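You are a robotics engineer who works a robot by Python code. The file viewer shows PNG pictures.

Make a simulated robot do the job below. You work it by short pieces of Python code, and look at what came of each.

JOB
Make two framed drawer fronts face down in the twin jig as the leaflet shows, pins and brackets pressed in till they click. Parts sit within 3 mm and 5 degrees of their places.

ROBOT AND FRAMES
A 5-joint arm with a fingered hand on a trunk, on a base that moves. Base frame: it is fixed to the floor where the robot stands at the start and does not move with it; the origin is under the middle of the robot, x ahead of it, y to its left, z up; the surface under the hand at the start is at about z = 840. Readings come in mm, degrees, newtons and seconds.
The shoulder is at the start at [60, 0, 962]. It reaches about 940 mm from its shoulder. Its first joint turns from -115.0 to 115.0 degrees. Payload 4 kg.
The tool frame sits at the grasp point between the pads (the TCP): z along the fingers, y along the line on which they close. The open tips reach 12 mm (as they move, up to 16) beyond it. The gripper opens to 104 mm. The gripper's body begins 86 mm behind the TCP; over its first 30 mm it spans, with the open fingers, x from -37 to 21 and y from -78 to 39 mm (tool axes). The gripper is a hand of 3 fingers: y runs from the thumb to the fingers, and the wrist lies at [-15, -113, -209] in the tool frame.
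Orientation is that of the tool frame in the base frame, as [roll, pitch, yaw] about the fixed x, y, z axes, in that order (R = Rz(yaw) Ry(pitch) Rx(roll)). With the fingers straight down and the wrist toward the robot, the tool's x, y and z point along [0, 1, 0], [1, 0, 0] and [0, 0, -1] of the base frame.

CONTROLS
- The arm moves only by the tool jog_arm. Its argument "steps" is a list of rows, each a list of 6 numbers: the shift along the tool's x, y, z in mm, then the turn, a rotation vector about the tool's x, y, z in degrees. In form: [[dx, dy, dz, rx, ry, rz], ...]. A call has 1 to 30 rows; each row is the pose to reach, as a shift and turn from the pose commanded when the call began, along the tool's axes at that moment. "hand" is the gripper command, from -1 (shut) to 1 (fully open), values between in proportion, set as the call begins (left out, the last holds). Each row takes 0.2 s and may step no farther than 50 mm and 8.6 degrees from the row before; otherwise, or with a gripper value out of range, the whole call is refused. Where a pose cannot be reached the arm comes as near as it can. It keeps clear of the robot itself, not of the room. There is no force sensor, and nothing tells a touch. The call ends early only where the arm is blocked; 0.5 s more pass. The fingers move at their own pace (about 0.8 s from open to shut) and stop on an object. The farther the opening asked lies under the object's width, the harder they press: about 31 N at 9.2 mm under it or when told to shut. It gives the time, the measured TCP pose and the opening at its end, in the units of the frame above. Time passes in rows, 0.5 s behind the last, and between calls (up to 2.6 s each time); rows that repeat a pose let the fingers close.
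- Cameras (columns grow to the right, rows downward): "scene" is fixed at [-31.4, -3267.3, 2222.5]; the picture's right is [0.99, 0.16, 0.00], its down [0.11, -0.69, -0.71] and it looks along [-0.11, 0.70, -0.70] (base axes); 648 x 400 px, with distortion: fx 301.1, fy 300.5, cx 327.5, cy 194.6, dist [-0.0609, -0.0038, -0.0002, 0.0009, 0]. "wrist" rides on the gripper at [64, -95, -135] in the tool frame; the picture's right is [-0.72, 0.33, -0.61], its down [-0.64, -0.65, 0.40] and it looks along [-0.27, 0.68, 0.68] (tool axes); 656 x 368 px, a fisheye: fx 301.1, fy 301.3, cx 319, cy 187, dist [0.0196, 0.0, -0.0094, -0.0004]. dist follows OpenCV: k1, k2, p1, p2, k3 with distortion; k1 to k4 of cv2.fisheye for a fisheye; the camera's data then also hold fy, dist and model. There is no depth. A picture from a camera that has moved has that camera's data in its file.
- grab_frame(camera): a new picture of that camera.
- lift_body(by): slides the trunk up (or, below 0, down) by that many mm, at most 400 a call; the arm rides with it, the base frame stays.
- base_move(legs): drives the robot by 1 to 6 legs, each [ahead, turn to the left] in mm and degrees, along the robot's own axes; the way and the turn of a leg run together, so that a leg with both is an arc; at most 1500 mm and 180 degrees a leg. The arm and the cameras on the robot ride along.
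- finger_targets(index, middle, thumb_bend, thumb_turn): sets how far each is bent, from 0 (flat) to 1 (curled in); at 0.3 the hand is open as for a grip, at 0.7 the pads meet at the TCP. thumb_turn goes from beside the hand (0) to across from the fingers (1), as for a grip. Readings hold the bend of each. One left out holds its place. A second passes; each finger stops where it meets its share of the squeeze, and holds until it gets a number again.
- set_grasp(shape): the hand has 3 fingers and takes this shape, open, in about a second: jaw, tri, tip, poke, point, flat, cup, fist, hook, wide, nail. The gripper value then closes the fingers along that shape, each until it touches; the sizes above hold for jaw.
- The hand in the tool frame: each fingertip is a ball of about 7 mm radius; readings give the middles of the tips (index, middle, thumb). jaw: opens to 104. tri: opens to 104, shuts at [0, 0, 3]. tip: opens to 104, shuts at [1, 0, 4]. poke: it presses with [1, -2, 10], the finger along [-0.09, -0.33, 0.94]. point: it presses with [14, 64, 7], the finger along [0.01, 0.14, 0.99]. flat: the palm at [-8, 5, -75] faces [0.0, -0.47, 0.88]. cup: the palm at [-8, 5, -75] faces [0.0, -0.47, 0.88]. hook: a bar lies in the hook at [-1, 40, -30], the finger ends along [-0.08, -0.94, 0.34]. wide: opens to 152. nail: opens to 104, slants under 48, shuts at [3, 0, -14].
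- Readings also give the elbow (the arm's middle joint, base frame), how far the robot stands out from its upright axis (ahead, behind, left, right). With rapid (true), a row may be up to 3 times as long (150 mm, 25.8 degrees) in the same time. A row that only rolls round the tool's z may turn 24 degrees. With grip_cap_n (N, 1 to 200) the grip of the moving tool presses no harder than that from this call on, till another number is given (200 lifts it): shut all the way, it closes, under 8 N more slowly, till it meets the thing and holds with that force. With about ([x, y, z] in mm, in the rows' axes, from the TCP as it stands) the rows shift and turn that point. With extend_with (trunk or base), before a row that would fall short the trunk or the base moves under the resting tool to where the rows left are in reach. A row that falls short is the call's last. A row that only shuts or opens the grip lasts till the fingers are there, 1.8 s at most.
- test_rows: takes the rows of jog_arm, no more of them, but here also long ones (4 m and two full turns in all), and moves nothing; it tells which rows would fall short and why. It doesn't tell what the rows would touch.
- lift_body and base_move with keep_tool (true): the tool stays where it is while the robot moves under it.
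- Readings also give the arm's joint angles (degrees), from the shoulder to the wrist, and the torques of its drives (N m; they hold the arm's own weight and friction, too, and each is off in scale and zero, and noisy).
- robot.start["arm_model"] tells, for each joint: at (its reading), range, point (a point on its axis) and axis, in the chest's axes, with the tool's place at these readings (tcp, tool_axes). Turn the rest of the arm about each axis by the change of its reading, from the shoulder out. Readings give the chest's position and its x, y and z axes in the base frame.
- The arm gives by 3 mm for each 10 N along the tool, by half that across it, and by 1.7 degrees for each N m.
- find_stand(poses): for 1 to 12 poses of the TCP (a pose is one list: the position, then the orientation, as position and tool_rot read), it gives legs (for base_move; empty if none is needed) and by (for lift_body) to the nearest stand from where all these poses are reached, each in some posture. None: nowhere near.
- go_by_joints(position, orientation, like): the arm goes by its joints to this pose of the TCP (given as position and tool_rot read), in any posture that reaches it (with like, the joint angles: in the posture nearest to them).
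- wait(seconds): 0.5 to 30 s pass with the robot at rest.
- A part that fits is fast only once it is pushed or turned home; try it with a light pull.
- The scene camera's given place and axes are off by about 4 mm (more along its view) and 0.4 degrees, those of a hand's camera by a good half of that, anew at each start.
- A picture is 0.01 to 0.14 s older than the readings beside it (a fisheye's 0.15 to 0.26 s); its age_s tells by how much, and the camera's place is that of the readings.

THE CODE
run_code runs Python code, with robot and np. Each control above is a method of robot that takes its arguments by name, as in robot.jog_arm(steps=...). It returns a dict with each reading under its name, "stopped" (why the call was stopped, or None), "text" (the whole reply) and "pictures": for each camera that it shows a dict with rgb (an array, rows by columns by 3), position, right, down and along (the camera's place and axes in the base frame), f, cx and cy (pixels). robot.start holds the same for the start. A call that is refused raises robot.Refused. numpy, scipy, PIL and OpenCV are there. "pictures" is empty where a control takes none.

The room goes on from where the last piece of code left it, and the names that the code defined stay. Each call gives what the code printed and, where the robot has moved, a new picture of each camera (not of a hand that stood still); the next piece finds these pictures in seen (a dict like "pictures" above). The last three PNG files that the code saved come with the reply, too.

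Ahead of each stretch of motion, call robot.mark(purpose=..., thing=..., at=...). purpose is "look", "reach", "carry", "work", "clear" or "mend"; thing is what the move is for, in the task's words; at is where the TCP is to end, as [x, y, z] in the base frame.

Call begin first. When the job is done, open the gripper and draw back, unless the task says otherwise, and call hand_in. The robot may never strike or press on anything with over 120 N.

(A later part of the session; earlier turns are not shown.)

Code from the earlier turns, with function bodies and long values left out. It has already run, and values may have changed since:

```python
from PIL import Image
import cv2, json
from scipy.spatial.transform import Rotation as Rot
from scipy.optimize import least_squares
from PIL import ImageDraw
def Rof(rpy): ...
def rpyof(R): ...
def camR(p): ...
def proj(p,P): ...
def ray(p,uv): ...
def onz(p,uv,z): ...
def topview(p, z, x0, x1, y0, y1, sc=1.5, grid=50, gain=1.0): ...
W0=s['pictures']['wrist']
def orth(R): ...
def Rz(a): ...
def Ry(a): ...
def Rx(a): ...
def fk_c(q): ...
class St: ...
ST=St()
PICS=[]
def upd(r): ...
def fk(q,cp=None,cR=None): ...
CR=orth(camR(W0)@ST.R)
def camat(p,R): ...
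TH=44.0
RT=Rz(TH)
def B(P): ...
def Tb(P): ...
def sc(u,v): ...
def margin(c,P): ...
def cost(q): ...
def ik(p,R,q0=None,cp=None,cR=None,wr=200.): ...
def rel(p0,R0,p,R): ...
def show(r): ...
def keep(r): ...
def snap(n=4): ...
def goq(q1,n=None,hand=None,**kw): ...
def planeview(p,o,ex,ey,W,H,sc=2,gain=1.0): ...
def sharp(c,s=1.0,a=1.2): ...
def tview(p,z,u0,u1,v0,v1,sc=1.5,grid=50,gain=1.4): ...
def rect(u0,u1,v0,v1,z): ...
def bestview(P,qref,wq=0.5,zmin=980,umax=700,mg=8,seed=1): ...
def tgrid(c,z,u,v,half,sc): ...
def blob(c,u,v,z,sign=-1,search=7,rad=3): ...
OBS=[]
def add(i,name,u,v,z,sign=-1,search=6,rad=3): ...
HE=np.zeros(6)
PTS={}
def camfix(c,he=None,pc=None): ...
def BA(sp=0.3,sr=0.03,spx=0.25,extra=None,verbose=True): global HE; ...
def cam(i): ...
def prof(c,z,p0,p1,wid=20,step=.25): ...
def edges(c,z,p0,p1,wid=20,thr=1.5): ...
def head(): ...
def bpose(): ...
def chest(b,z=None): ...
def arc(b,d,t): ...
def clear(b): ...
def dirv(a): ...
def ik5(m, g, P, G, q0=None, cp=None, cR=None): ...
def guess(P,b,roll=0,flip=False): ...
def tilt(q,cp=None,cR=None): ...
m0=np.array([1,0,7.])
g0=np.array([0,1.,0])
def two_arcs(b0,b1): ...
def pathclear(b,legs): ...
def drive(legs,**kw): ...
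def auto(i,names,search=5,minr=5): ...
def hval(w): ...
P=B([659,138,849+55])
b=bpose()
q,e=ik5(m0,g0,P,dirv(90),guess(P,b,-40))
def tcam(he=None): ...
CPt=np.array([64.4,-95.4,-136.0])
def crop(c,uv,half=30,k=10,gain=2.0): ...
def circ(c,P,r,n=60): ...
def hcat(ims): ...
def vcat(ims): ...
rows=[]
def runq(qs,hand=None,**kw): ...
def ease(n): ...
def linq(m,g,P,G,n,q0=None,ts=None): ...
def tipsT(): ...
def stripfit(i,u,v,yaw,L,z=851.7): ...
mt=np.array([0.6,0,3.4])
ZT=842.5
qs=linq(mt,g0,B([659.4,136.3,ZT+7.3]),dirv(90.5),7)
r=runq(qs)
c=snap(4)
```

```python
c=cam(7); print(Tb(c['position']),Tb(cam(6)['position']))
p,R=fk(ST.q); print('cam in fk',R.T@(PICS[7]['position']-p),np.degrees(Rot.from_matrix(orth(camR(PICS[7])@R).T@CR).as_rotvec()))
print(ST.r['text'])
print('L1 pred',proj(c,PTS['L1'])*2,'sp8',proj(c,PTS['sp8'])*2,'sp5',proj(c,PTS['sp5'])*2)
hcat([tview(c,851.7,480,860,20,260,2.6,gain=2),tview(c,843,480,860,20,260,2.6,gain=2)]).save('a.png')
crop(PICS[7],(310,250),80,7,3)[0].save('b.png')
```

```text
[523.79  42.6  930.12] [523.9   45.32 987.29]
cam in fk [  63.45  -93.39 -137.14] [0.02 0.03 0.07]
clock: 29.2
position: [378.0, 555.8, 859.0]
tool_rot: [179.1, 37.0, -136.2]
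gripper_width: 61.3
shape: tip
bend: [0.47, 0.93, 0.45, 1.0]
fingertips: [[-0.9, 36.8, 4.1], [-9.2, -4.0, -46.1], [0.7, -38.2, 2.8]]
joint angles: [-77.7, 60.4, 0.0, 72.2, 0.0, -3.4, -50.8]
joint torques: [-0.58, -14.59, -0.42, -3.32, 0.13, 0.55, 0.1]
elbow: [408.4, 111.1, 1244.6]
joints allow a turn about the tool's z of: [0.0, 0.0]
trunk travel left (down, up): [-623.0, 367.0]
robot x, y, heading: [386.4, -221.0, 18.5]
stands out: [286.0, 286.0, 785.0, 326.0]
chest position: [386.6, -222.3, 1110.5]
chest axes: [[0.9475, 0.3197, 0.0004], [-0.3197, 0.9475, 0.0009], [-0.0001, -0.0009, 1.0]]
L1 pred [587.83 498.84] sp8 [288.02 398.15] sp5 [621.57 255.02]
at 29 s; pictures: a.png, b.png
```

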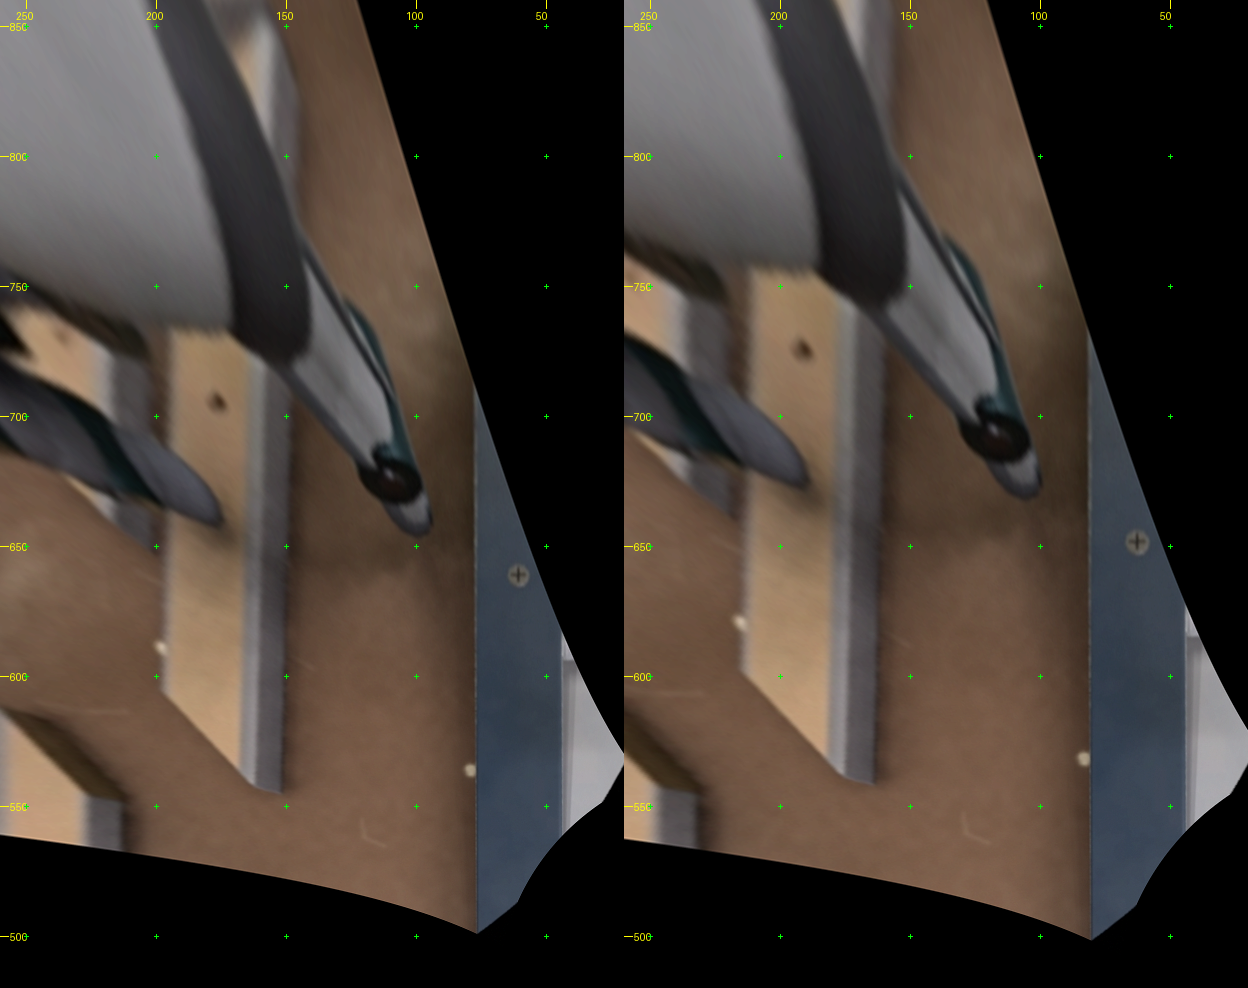

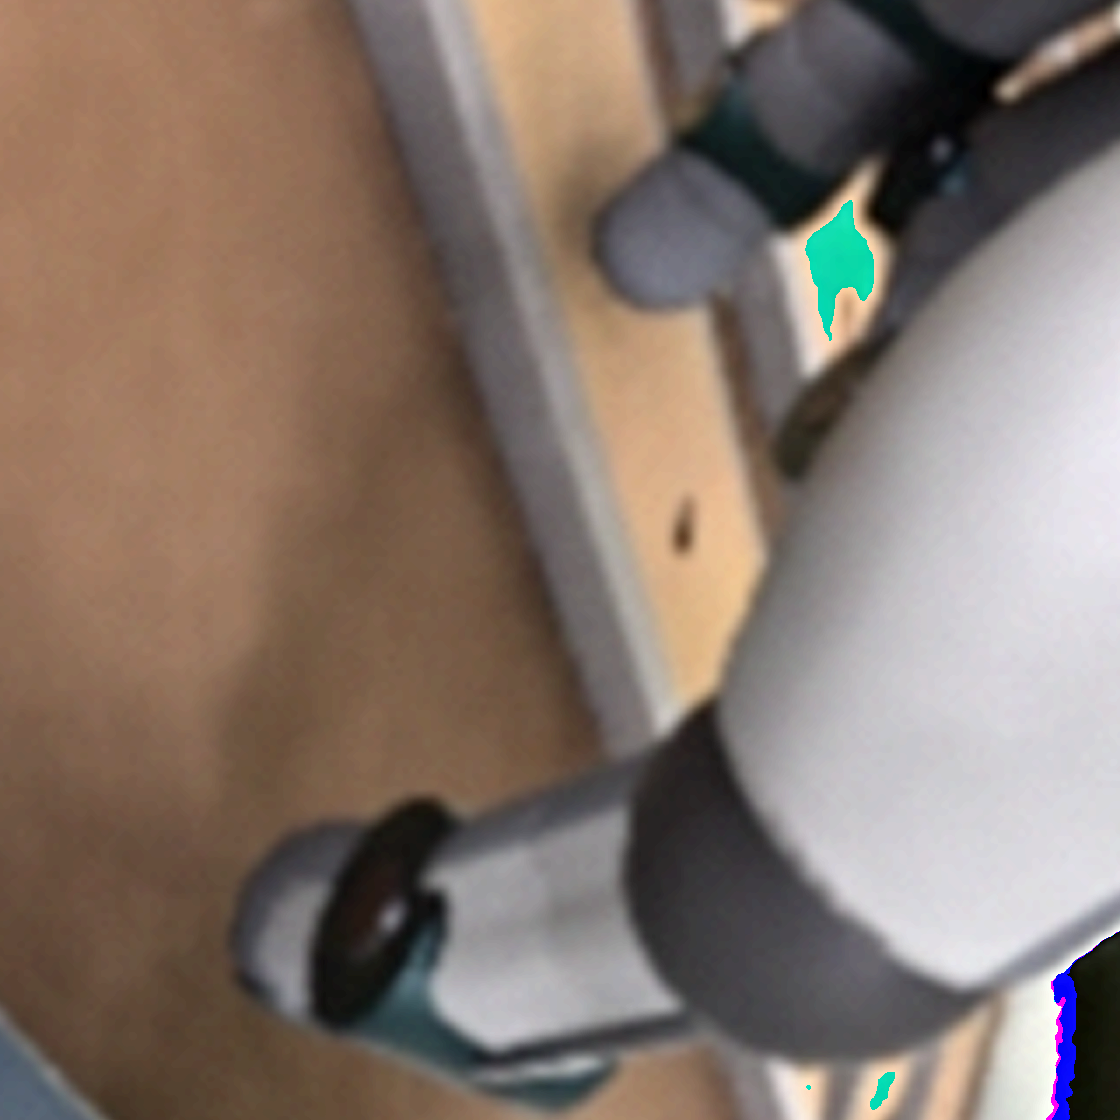

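```python
print(np.array([Tb(fk(q)[0]) for q in qs]))
robot.mark(purpose='mend',thing='long strip for the near bay',at=[float(x) for x in B([703,177,880])])
# the commanded pose is still the last row; go from it
QC=qs[-1].copy()
def runq(qs,hand=None,q0=None,**kw):
    global QC
    p0,R0=fk(ST.q if q0 is None else q0); rows=[rel(p0,R0,*fk(q)) for q in qs]
    if hand is not None: kw['hand']=hand
    r=upd(robot.jog_arm(steps=rows,**kw)); show(r); QC=np.array(qs[-1])
    print('   off target',Tb(fk(ST.q)[0]-fk(QC)[0]),ST.q-QC)
    ex=[l for l in r['text'].split('\n') if any(k in l for k in('short','block','stop','back'))]
    if ex: print(ex)
    return r
q1=linq(mt,g0,B([659.4,136.3,880]),dirv(90.5),3,q0=QC)
q2=linq(mt,g0,B([703,173,885]),dirv(90.5),4,q0=q1[-1]); print(q2[-1],tilt(q2[-1]))
r=runq(q1+q2,q0=QC,hand=hval(50)); print(tipsT())
c=snap(4); Image.fromarray(c['rgb']).resize((1312,736),Image.LANCZOS).save('a.png')
tview(cam(len(PICS)-1),851.7,480,900,60,330,2.6,gain=2).save('b.png')
```

```text
[[654.97 137.77 909.86]
 [655.31 137.51 901.55]
 [655.78 137.16 890.19]
 [656.29 136.78 877.81]
 [656.76 136.42 866.44]
 [657.1  136.17 858.13]
 [657.23 136.07 854.91]]
[-76.81  67.86  51.57   9.82 -52.08] 37.697194679664136
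t 30.9 stop None T [704.05 173.11 886.5 ] rpy [-179.9, 37.3, -135.7] w 48.4 q [-76.7  67.9  51.3  10.3 -51.8] tau [ -0.58 -22.71  -7.77  -1.     0.03] base [ 386.4 -221.    18.5] cz 1110.1
   off target [ 0.93 -1.02  0.31] [ 0.11  0.04 -0.27  0.48  0.28]
[[705.76 203.17 883.54]
 [682.92 167.08 929.1 ]
 [704.52 138.77 884.3 ]]
pic 8
at 31 s; pictures: scene, wrist, a.png, b.png
```

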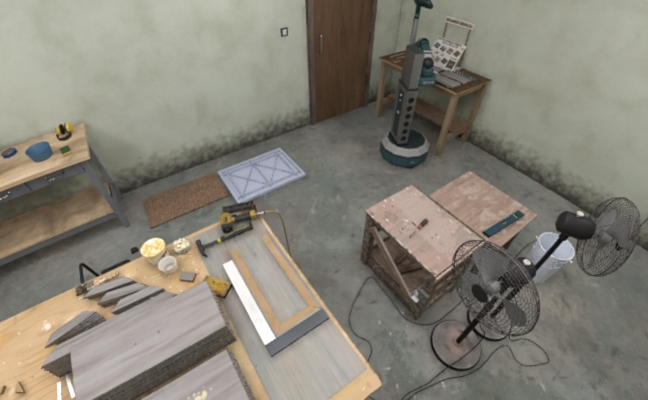

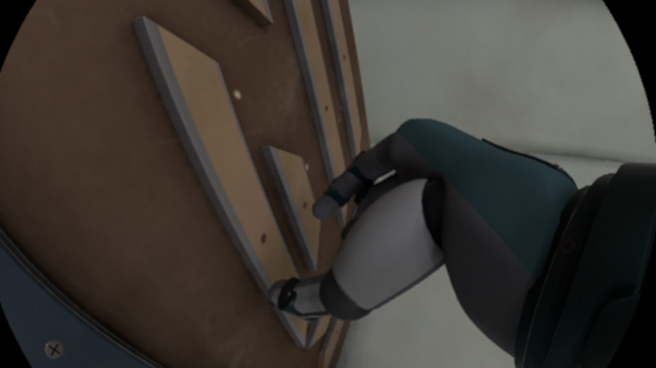

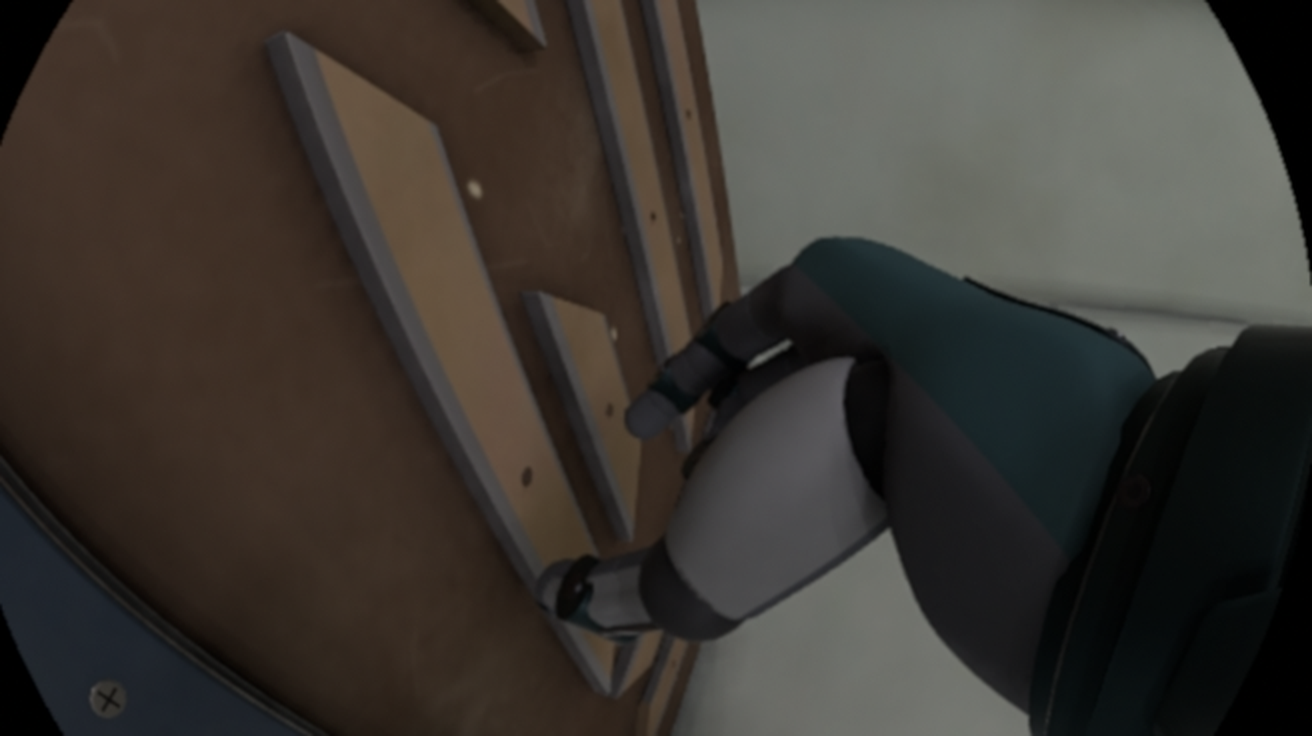

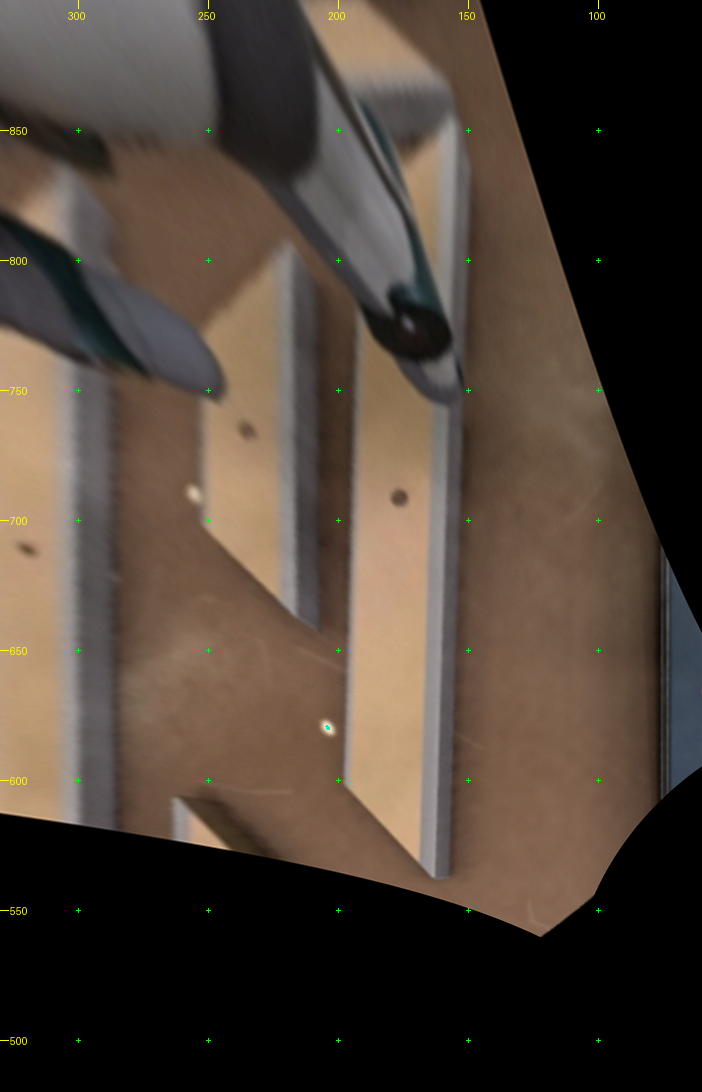

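```python
auto(8,['L2','S2','sp5'],search=5)
b=blob(cam(8),708,176,851.7); print(b[1]); stripfit(8,*b[1],-91.3,70)
robot.mark(purpose='reach',thing='long strip for the near bay',at=[float(x) for x in B([708,174,852])])
qs=linq(mt,g0,B([708.3,174,ZT+7.3]),dirv(88.7),5)
r=runq(qs); print(tipsT())
c=snap(4); Image.fromarray(c['rgb']).resize((1312,736),Image.LANCZOS).save('a.png')
```

```text
L2 [ 1.6 -1.7] 11.8 | S2 [ 1.31 -0.99] 9.7 | sp5 [ 2.36 -0.5 ] 25.7 | 
[708.43 176.24]
-70 [(-18.5, 15.4), (11.2, -5.1), (15.2, 1.7), (17.5, -16.8), (22.5, -6.4), (26.2, 2.7)]
-35.0 [(-30.5, -3.8), (-18.3, 16.5), (11.5, -4.9), (17.7, -14.8), (22.7, -5.5)]
35.0 [(-31.3, -1.6), (-18.3, 10.3), (11.5, -1.7), (17.7, -4.5), (23.2, -3.8)]
70 [(-27.8, 1.5), (-18.8, 4.6), (-15.3, -10.1), (-7.8, 2.3), (-4.0, -5.9), (-0.4, 6.0), (3.0, -5.2), (16.0, 11.1), (19.0, -4.6), (23.8, -7.0), (27.0, 2.2)]
t 32.2 stop None T [708.1  176.15 852.3 ] rpy [-179.9, 35.7, -137.1] w 48.4 q [-76.6  73.7  45.1  11.6 -50. ] tau [ -0.21 -22.57  -7.45  -0.96   0.04] base [ 386.4 -221.    18.5] cz 1110.1
   off target [ 0.44  1.11 -0.37] [-0.04  0.22 -0.24 -0.22 -0.34]
[[710.03 207.26 849.28]
 [687.71 171.53 895.37]
 [707.4  142.9  849.91]]
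pic 9
at 32 s; pictures: scene, wrist, a.png
```

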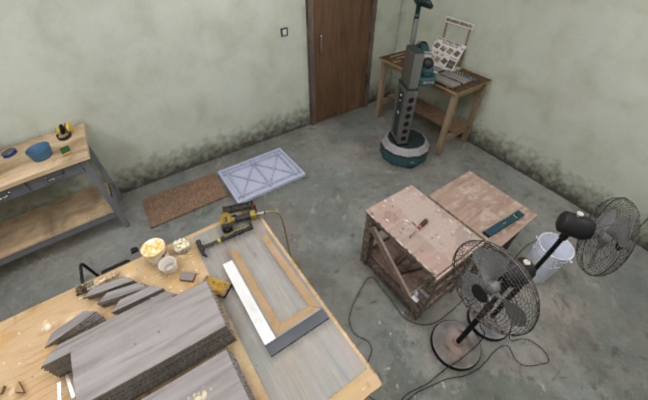

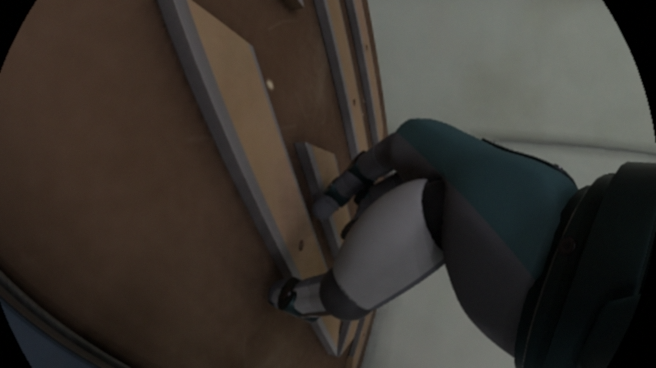

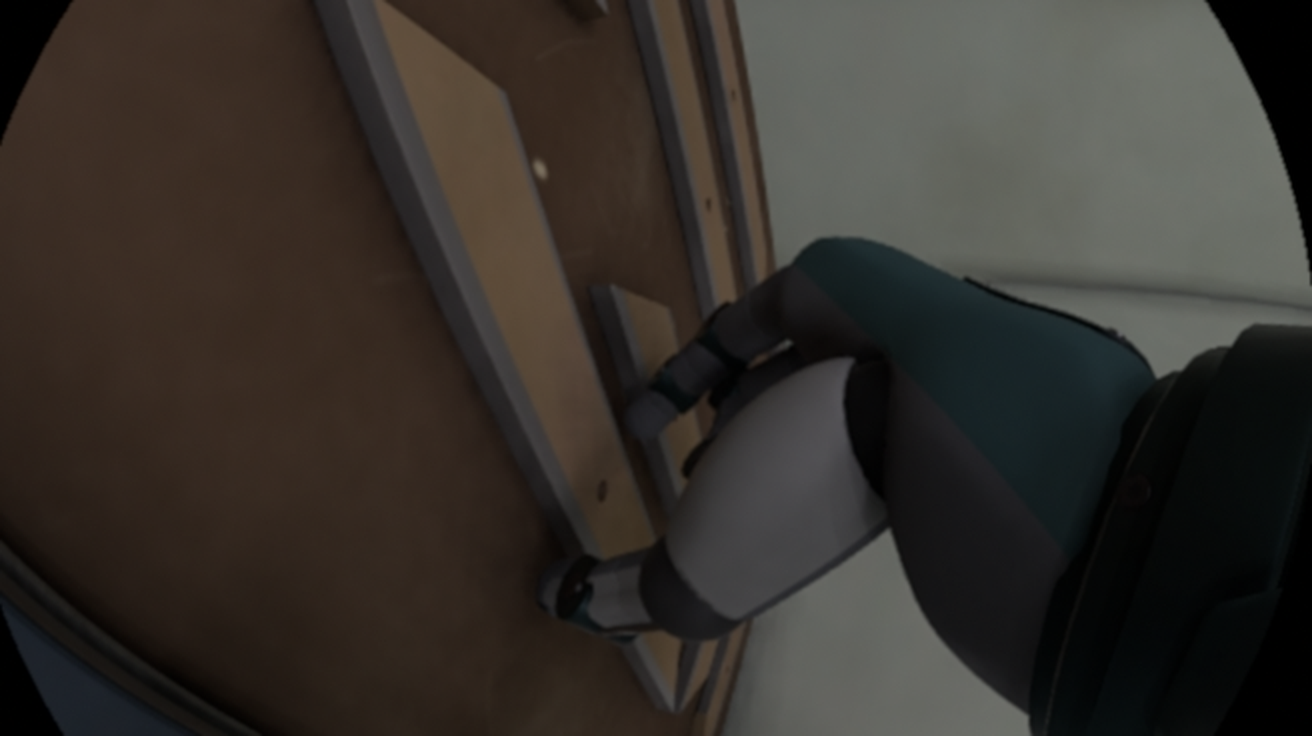

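```python
qs=linq(mt,g0,B([708.3,175.5,847.8]),dirv(88.7),2)
r=runq(qs); print(tipsT())
r=runq([QC]*1,q0=QC,hand=-1,grip_cap_n=15); print(tipsT(),ST.tips,r['bend'])
c=snap(4); Image.fromarray(c['rgb']).resize((1312,736),Image.LANCZOS).save('a.png')
```

```text
t 33.0 stop None T [707.18 176.35 851.2 ] rpy [179.7, 35.3, -137.7] w 48.4 q [-76.6  73.9  44.8  11.8 -49.4] tau [ -0.97 -20.53  -6.71  -0.7    0.14] base [ 386.4 -221.    18.5] cz 1110.1
   off target [ 0.1  -0.09  0.63] [ 0.02 -0.18  0.35 -0.36  0.17]
[[709.88 207.26 848.63]
 [687.64 171.51 894.75]
 [708.   142.28 849.76]]
t 33.7 stop None T [707.4 176.  851.1] rpy [179.7, 35.3, -137.7] w 37.6 q [-76.6  73.9  44.8  11.7 -49.4] tau [ -0.84 -20.42  -6.49  -0.65   0.16] base [ 386.4 -221.    18.5] cz 1110.1
   off target [0.3  0.15 0.9 ] [ 0.02 -0.18  0.35 -0.46  0.17]
[[709.93 201.1  848.9 ]
 [687.82 171.57 895.11]
 [708.75 148.2  850.29]] [[  0.2  25.8   4.1]
 [ -9.2  -4.  -46.1]
 [ -0.9 -27.1   2.8]] [0.55, 0.93, 0.56, 1.0]
pic 10
at 34 s; pictures: scene, wrist, a.png
```

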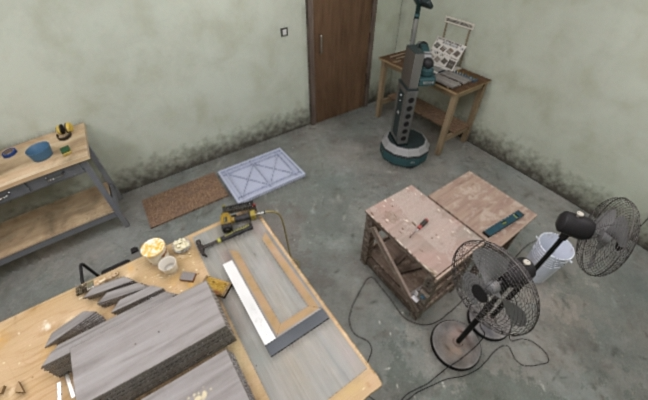

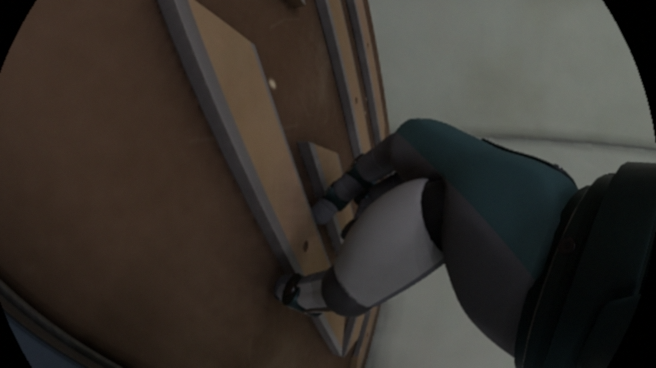

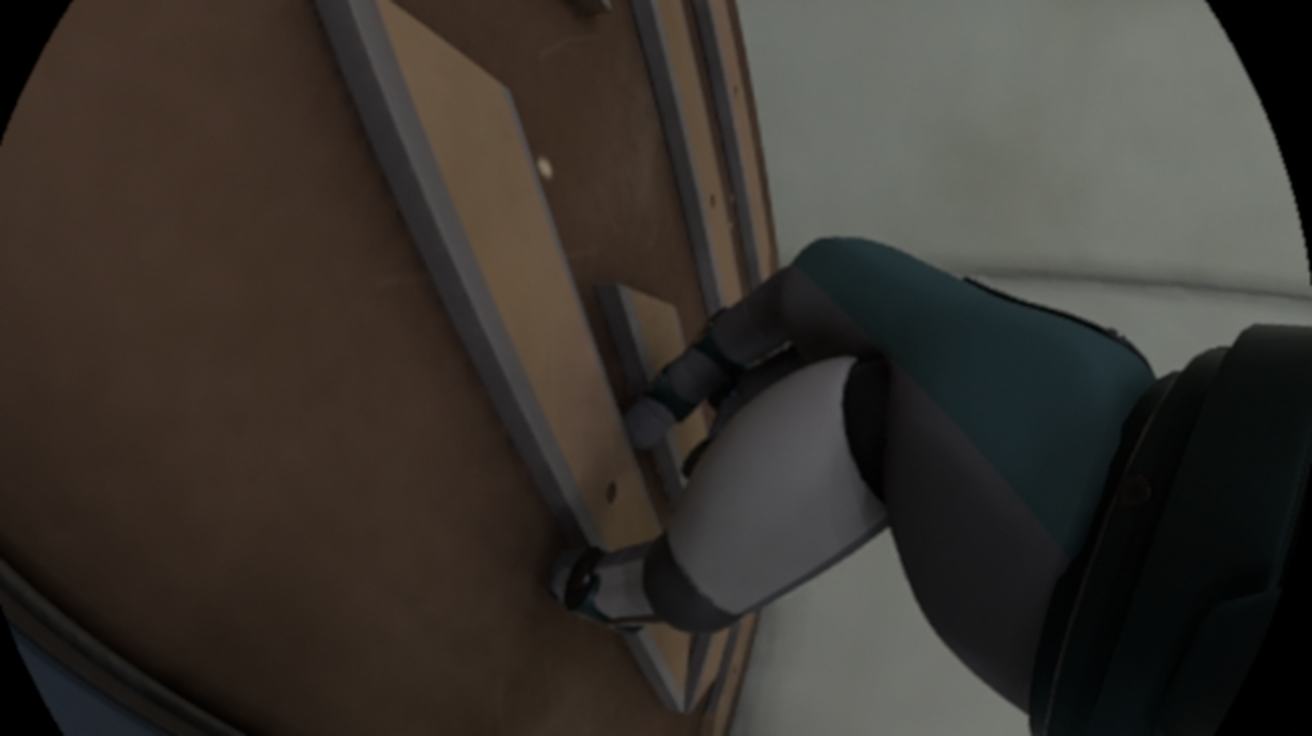

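```python
c=snap(8)
hcat([crop(PICS[9],(315,225),35,9,2.5)[0],crop(PICS[-1],(315,225),35,9,2.5)[0]]).save('a.png')
hcat([crop(PICS[9],(290,285),35,9,2.5)[0],crop(PICS[-1],(290,285),35,9,2.5)[0]]).save('b.png')
for i in (9,11):
    b=blob(cam(i),708,176,851.2); print(b[1],Tb(cam(i)['position'])); stripfit(i,*b[1],-91.3,70,851.2)
```

```text
pic 11
[703.48 174.52] [572.45  85.63 927.03]
-70 [(-18.8, 12.6), (10.5, -4.9), (16.7, -14.6), (23.0, -6.9), (25.2, 2.6)]
-35.0 [(-28.3, -3.7), (-18.3, 16.4), (11.0, -4.7), (14.7, 1.6), (17.2, -15.0), (23.2, -3.9)]
35.0 [(-29.8, -3.2), (-17.8, 7.6), (-1.0, -4.0), (5.5, 3.3), (17.5, 1.9), (26.2, -14.2), (29.5, 4.0)]
70 [(-22.3, -9.4), (4.0, 11.2), (7.2, -6.5), (11.0, 8.3), (18.2, -8.1), (24.7, -5.5), (28.2, 1.6)]
[708.59 177.88] [572.88  85.92 927.34]
-70 [(-18.5, 12.7), (11.8, -4.9), (18.3, -15.8), (24.5, -7.6), (28.0, 3.1)]
-35.0 [(-28.5, -3.6), (-18.5, 15.4), (12.0, -4.3), (18.5, -13.4), (25.0, -4.9)]
35.0 [(-29.2, -2.7), (-18.2, 7.1), (-4.0, -3.4), (0.8, 3.9), (15.5, 3.5), (25.0, -8.9), (27.3, 2.0), (28.8, -1.8)]
70 [(-20.0, -10.1), (9.0, 9.5), (19.0, -8.7), (26.0, -7.3), (29.3, 2.4)]
at 34 s; pictures: a.png, b.png
```

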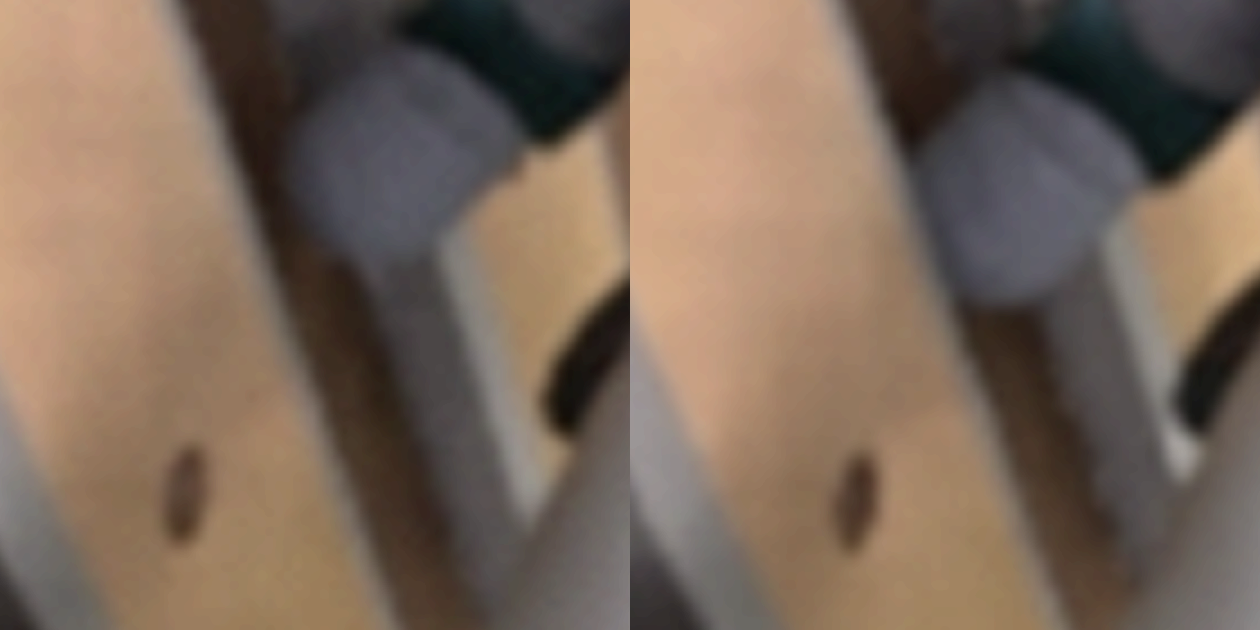

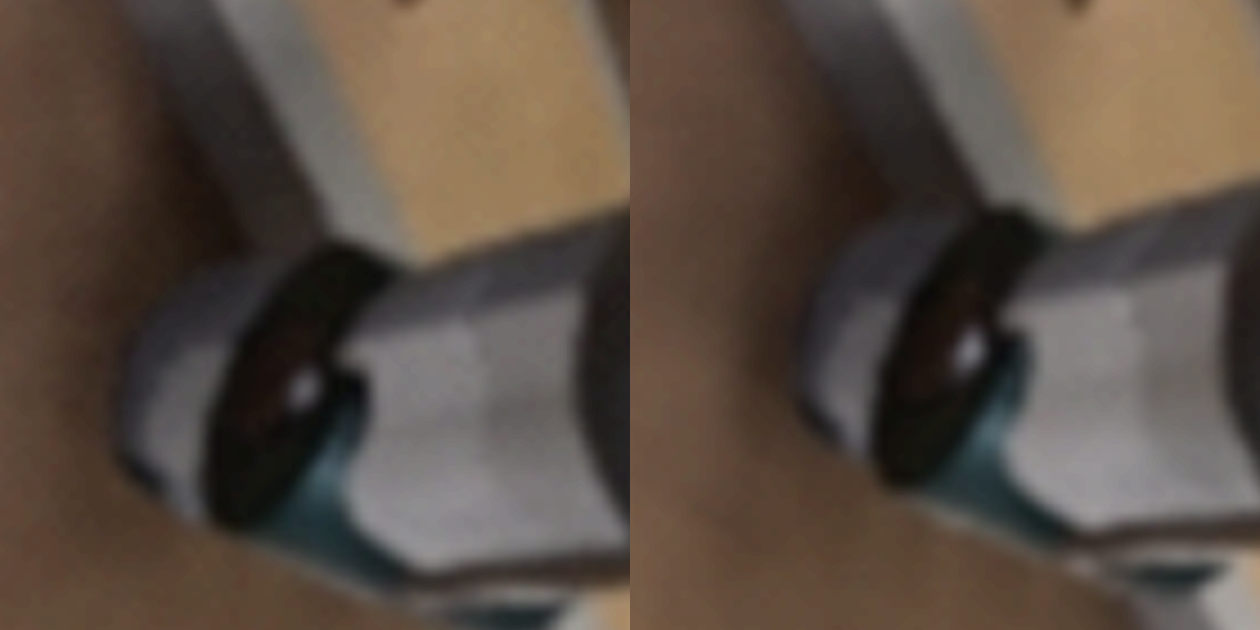

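```python
def held(n,top):  # record the strip's frame in the tool: hole point, outward normal yaw
    p,R=fk(ST.q); return R.T@(B(top)-p),R.T@Rz(TH+n)
HP,HR=held(-91.3,[708.5,176.5,850.2]); print(HP)
robot.mark(purpose='carry',thing='long strip for the near bay',at=[float(x) for x in B([484,-102,856])])
qs=linq(mt,g0,B([700,170,890]),dirv(88.7),6,q0=QC)
r=runq(qs,q0=QC); print(tipsT(),ST.tips)
c=snap(4); Image.fromarray(c['rgb']).resize((1312,736),Image.LANCZOS).save('a.png')
```

```text
[0.03 1.18 2.45]
t 35.4 stop None T [698.97 172.46 892.2 ] rpy [180.0, 34.9, -137.4] w 25.0 q [-76.8  67.1  51.2  12.6 -49.2] tau [ -0.41 -22.13  -8.59  -0.96   0.08] base [ 386.4 -221.    18.5] cz 1110.0
   off target [ 0.05 -0.52 -0.61] [ 0.03 -0.03  0.16 -0.13  0.06]
[[699.64 187.78 889.93]
 [673.08 167.2  944.42]
 [698.61 151.   889.45]] [[  0.8  18.    2. ]
 [ -9.   -3.2 -57.6]
 [  1.2 -18.8   2.3]]
pic 12
at 35 s; pictures: scene, wrist, a.png
```

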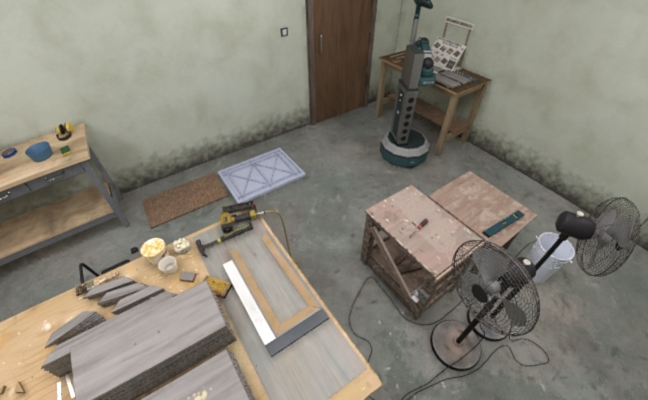

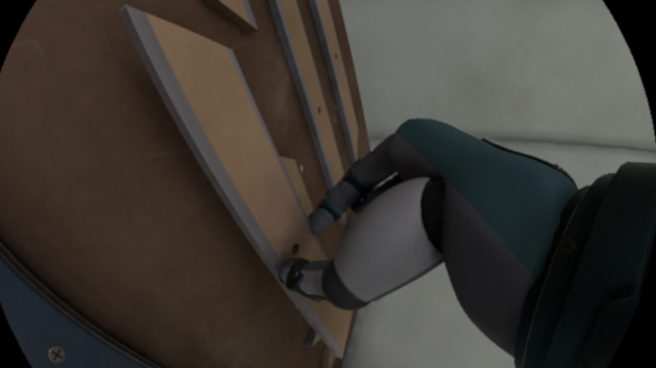

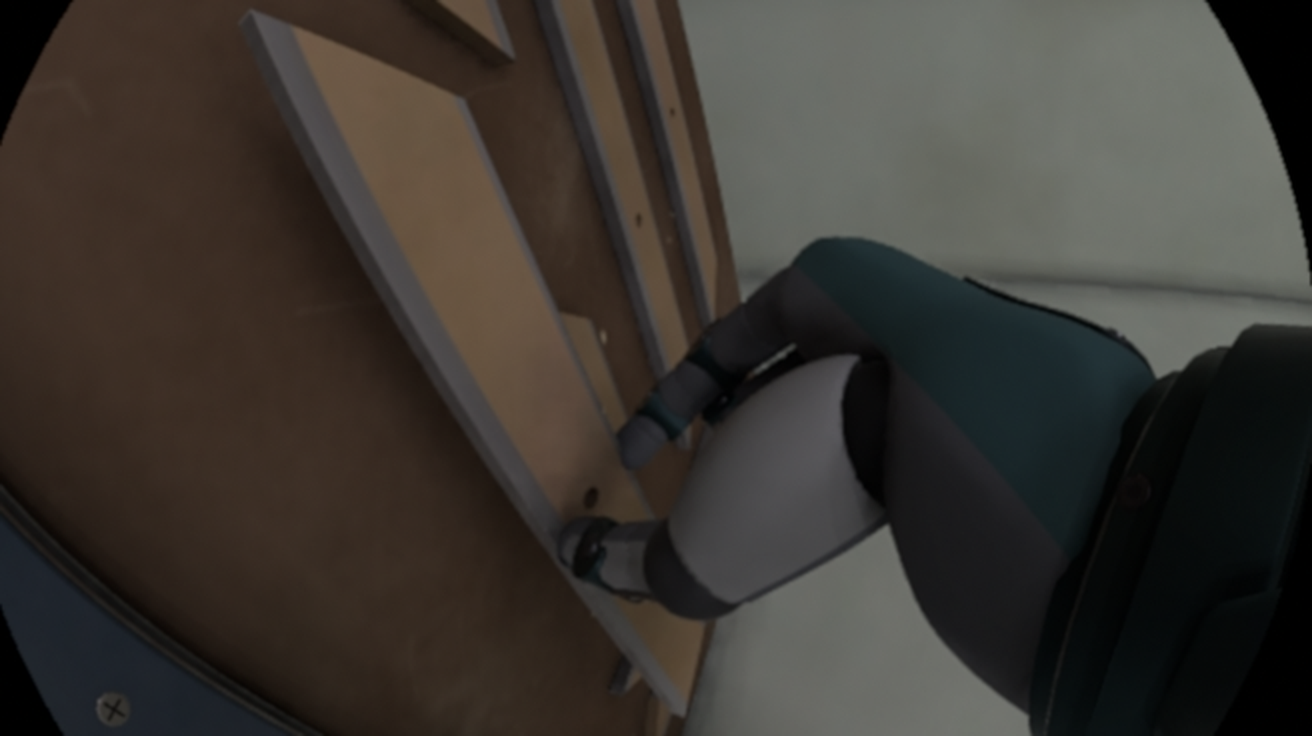

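```python
def pnp(c,model,uv,R0,t0):
    def f(x): return (proj(c,t0+x[:3]+model@(Rot.from_rotvec(x[3:]).as_matrix()@R0).T)-uv).ravel()
    r=least_squares(f,np.zeros(6)); return t0+r.x[:3],Rot.from_rotvec(r.x[3:]).as_matrix()@R0,r.fun
c=PICS[12]
hcat([crop(c,(130,20),20,12,2)[0],crop(c,(233,49),20,12,2)[0],crop(c,(340,350),20,12,2)[0]]).save('a.png')
crop(c,(300,250),50,11,2.2)[0].save('b.png')
# strip frame: x outward normal, y along, z up, origin hole top.  For n=-90: y=+u
mod=np.array([[18,-146,0],[18,-146,-8],[-18,-110,0],[0,0,0],[18,146,0.]])
uv=np.array([[255,10],[240,25],[467,98],[591,497],[686,713]])/2-.25
p,R=fk(ST.q); t,Rs,e=pnp(cam(12),mod,uv,R@HR,p+R@HP); print(Tb(t),rpyof(RT.T@Rs),e)
print('tips in strip frame',(B(tipsT())-t)@Rs)
```

```text
[695.12 169.31 888.3 ] [  4.    12.82 -90.15] [-0.72 -0.27  0.21 -0.36  0.04  1.31  0.91 -1.24 -0.53  0.58]
tips in strip frame [[-18.39   4.28  -2.82]
 [-10.34 -18.13  56.6 ]
 [ 17.59   3.88   4.92]]
at 35 s; pictures: a.png, b.png
```

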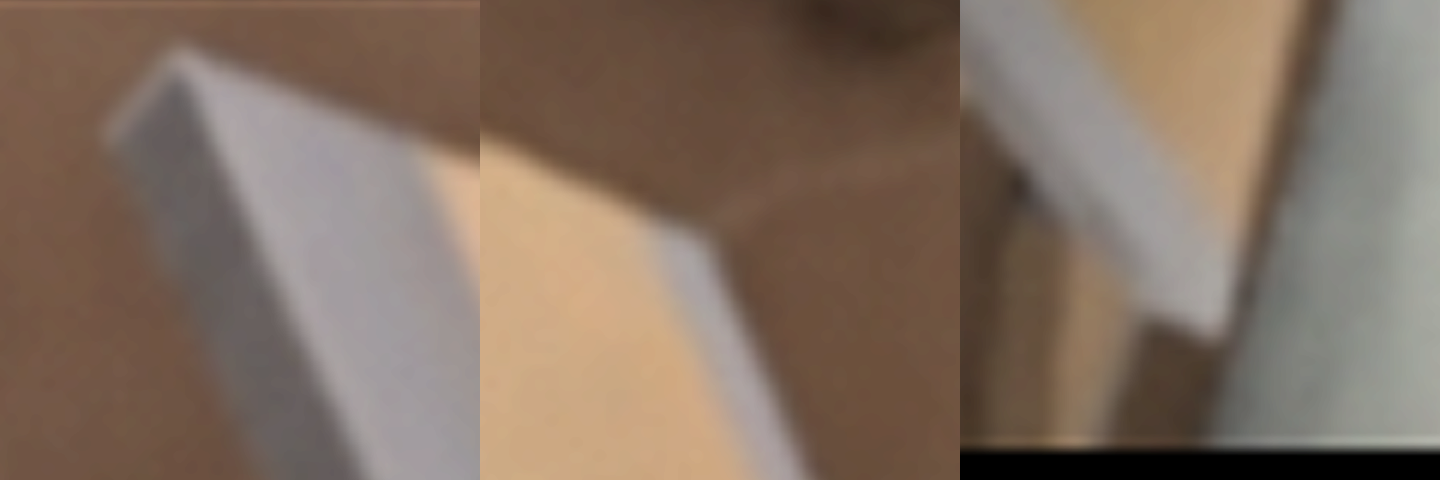

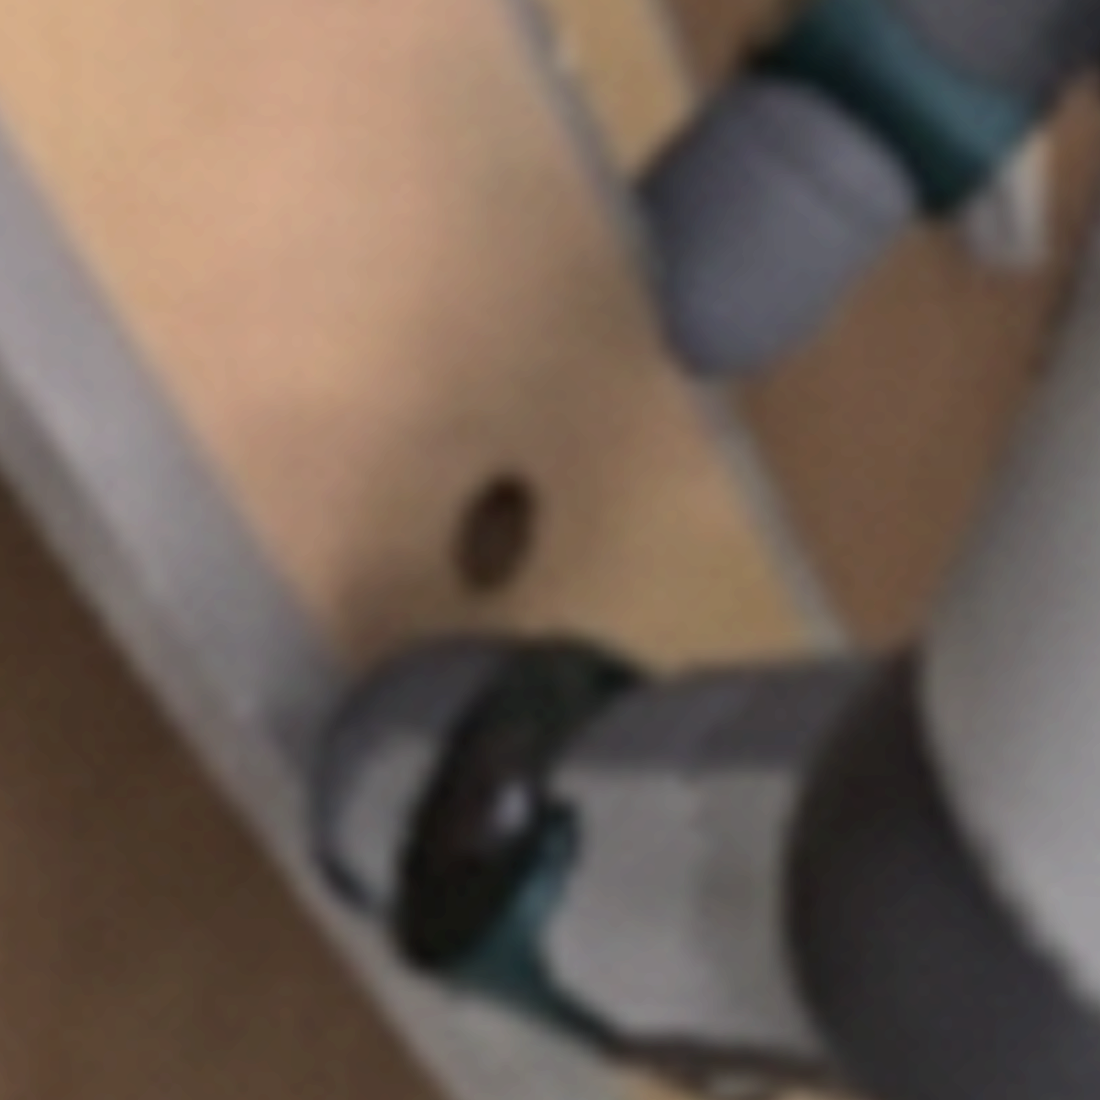

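```python
HP,HR=R.T@(t-p),R.T@Rs
q1=linq(mt,g0,B([670,135,935]),dirv(88.7),4,ts=[.15,.45,.8,1])
q2=linq(mt,g0,B([520,-40,960]),dirv(88.7),6,q0=q1[-1],ts=[.2,.4,.6,.8,.94,1])
r=runq(q1+q2); print(ST.tips)
c=snap(4); Image.fromarray(c['rgb']).resize((1312,736),Image.LANCZOS).save('a.png')
```

```text
t 37.9 stop None T [518.27 -37.56 963.  ] rpy [180.0, 33.7, -137.2] w 24.8 q [-77.8  19.9 125.4 -13.6 -47.8] tau [ -0.16 -11.78  -6.43  -0.98   0.03] base [ 386.4 -221.    18.5] cz 1110.0
   off target [-0.13 -0.01  0.16] [-0.01 -0.03  0.01  0.02 -0.01]
[[  0.8  18.    2. ]
 [ -9.   -2.  -58.3]
 [ -0.5 -19.1   3.3]]
pic 13
at 38 s; pictures: scene, wrist, a.png
```

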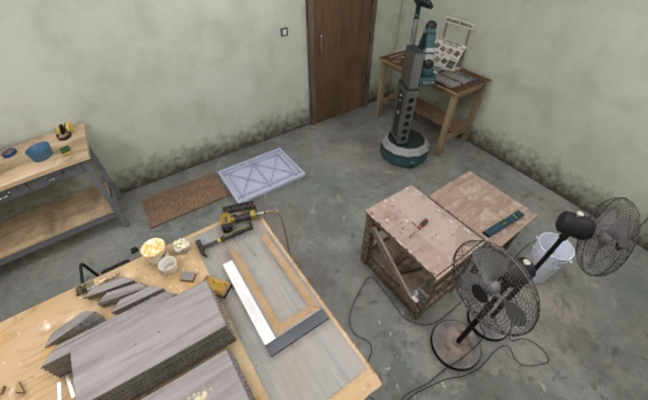

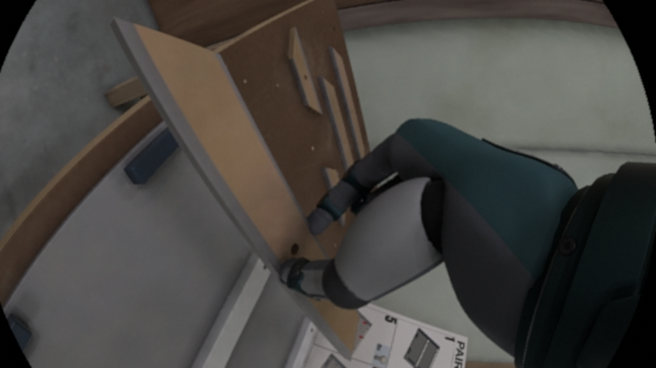

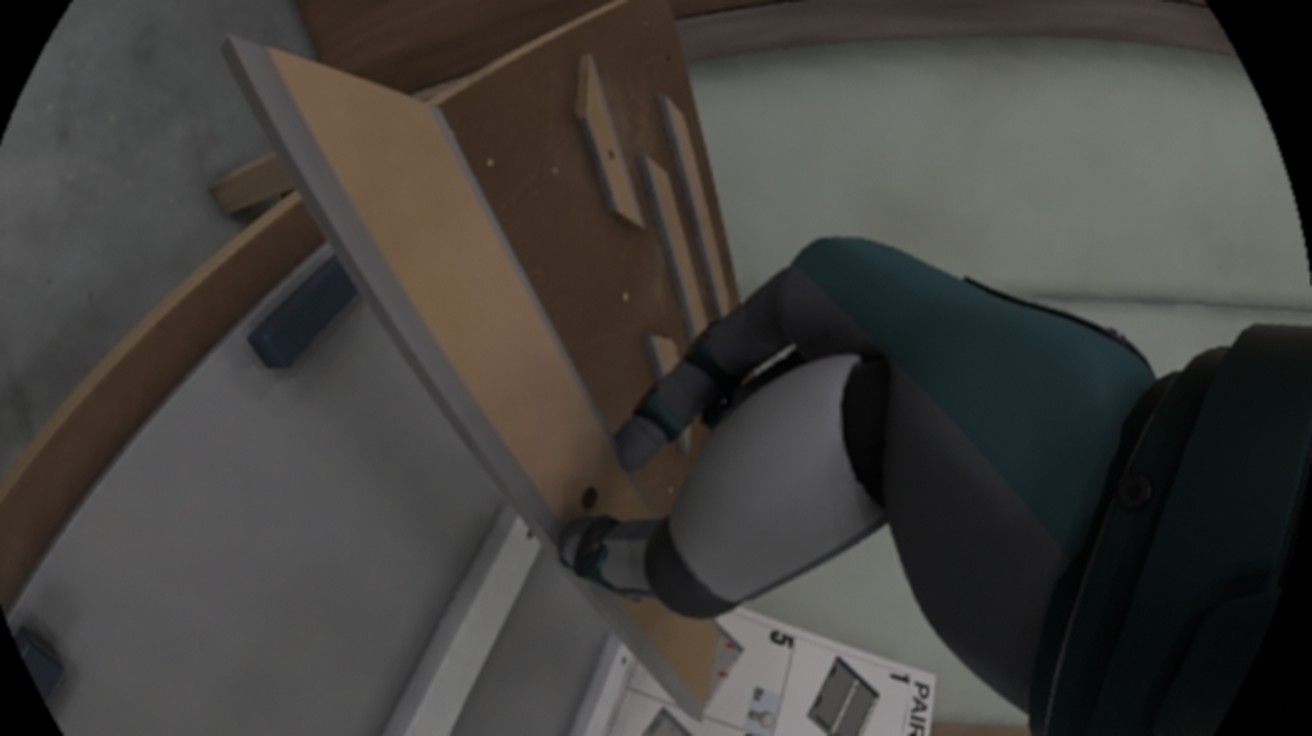

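```python
r=runq(linq(mt,g0,B([530,-30,995]),dirv(88.7),2))
r=drive([[-100,-65],[-490,0]]); print(ST.tips)
c=snap(4); Image.fromarray(c['rgb']).resize((1312,736),Image.LANCZOS).save('a.png')
```

```text
t 38.8 stop None T [528.64 -28.11 997.8 ] rpy [-179.9, 33.4, -137.3] w 24.8 q [-77.6  17.2 121.5  -6.9 -47.9] tau [ -0.3  -12.3   -6.69  -1.06   0.02] base [ 386.4 -221.    18.5] cz 1110.0
   off target [0.35 0.34 0.24] [ 0.02  0.06 -0.29  0.47  0.15]
t 44.8 stop None T [611.34 -58.07 998.3 ] rpy [179.8, 33.9, 157.6] w 0.0 q [-77.6  17.2 121.9  -7.7 -47.9] tau [ -0.58 -11.52  -6.47  -0.95   0.06] base [-41.4 159.4 -46.4] cz 1109.5
planned [ 77.67 140.97 -90.35] got [ 78.06 138.84 -90.41] clear 73.14508352134112
[[  1.3   5.6   3.9]
 [ -9.   -2.  -58.3]
 [ -1.2  -4.3   3. ]]
pic 14
at 45 s; pictures: scene, wrist, a.png
```

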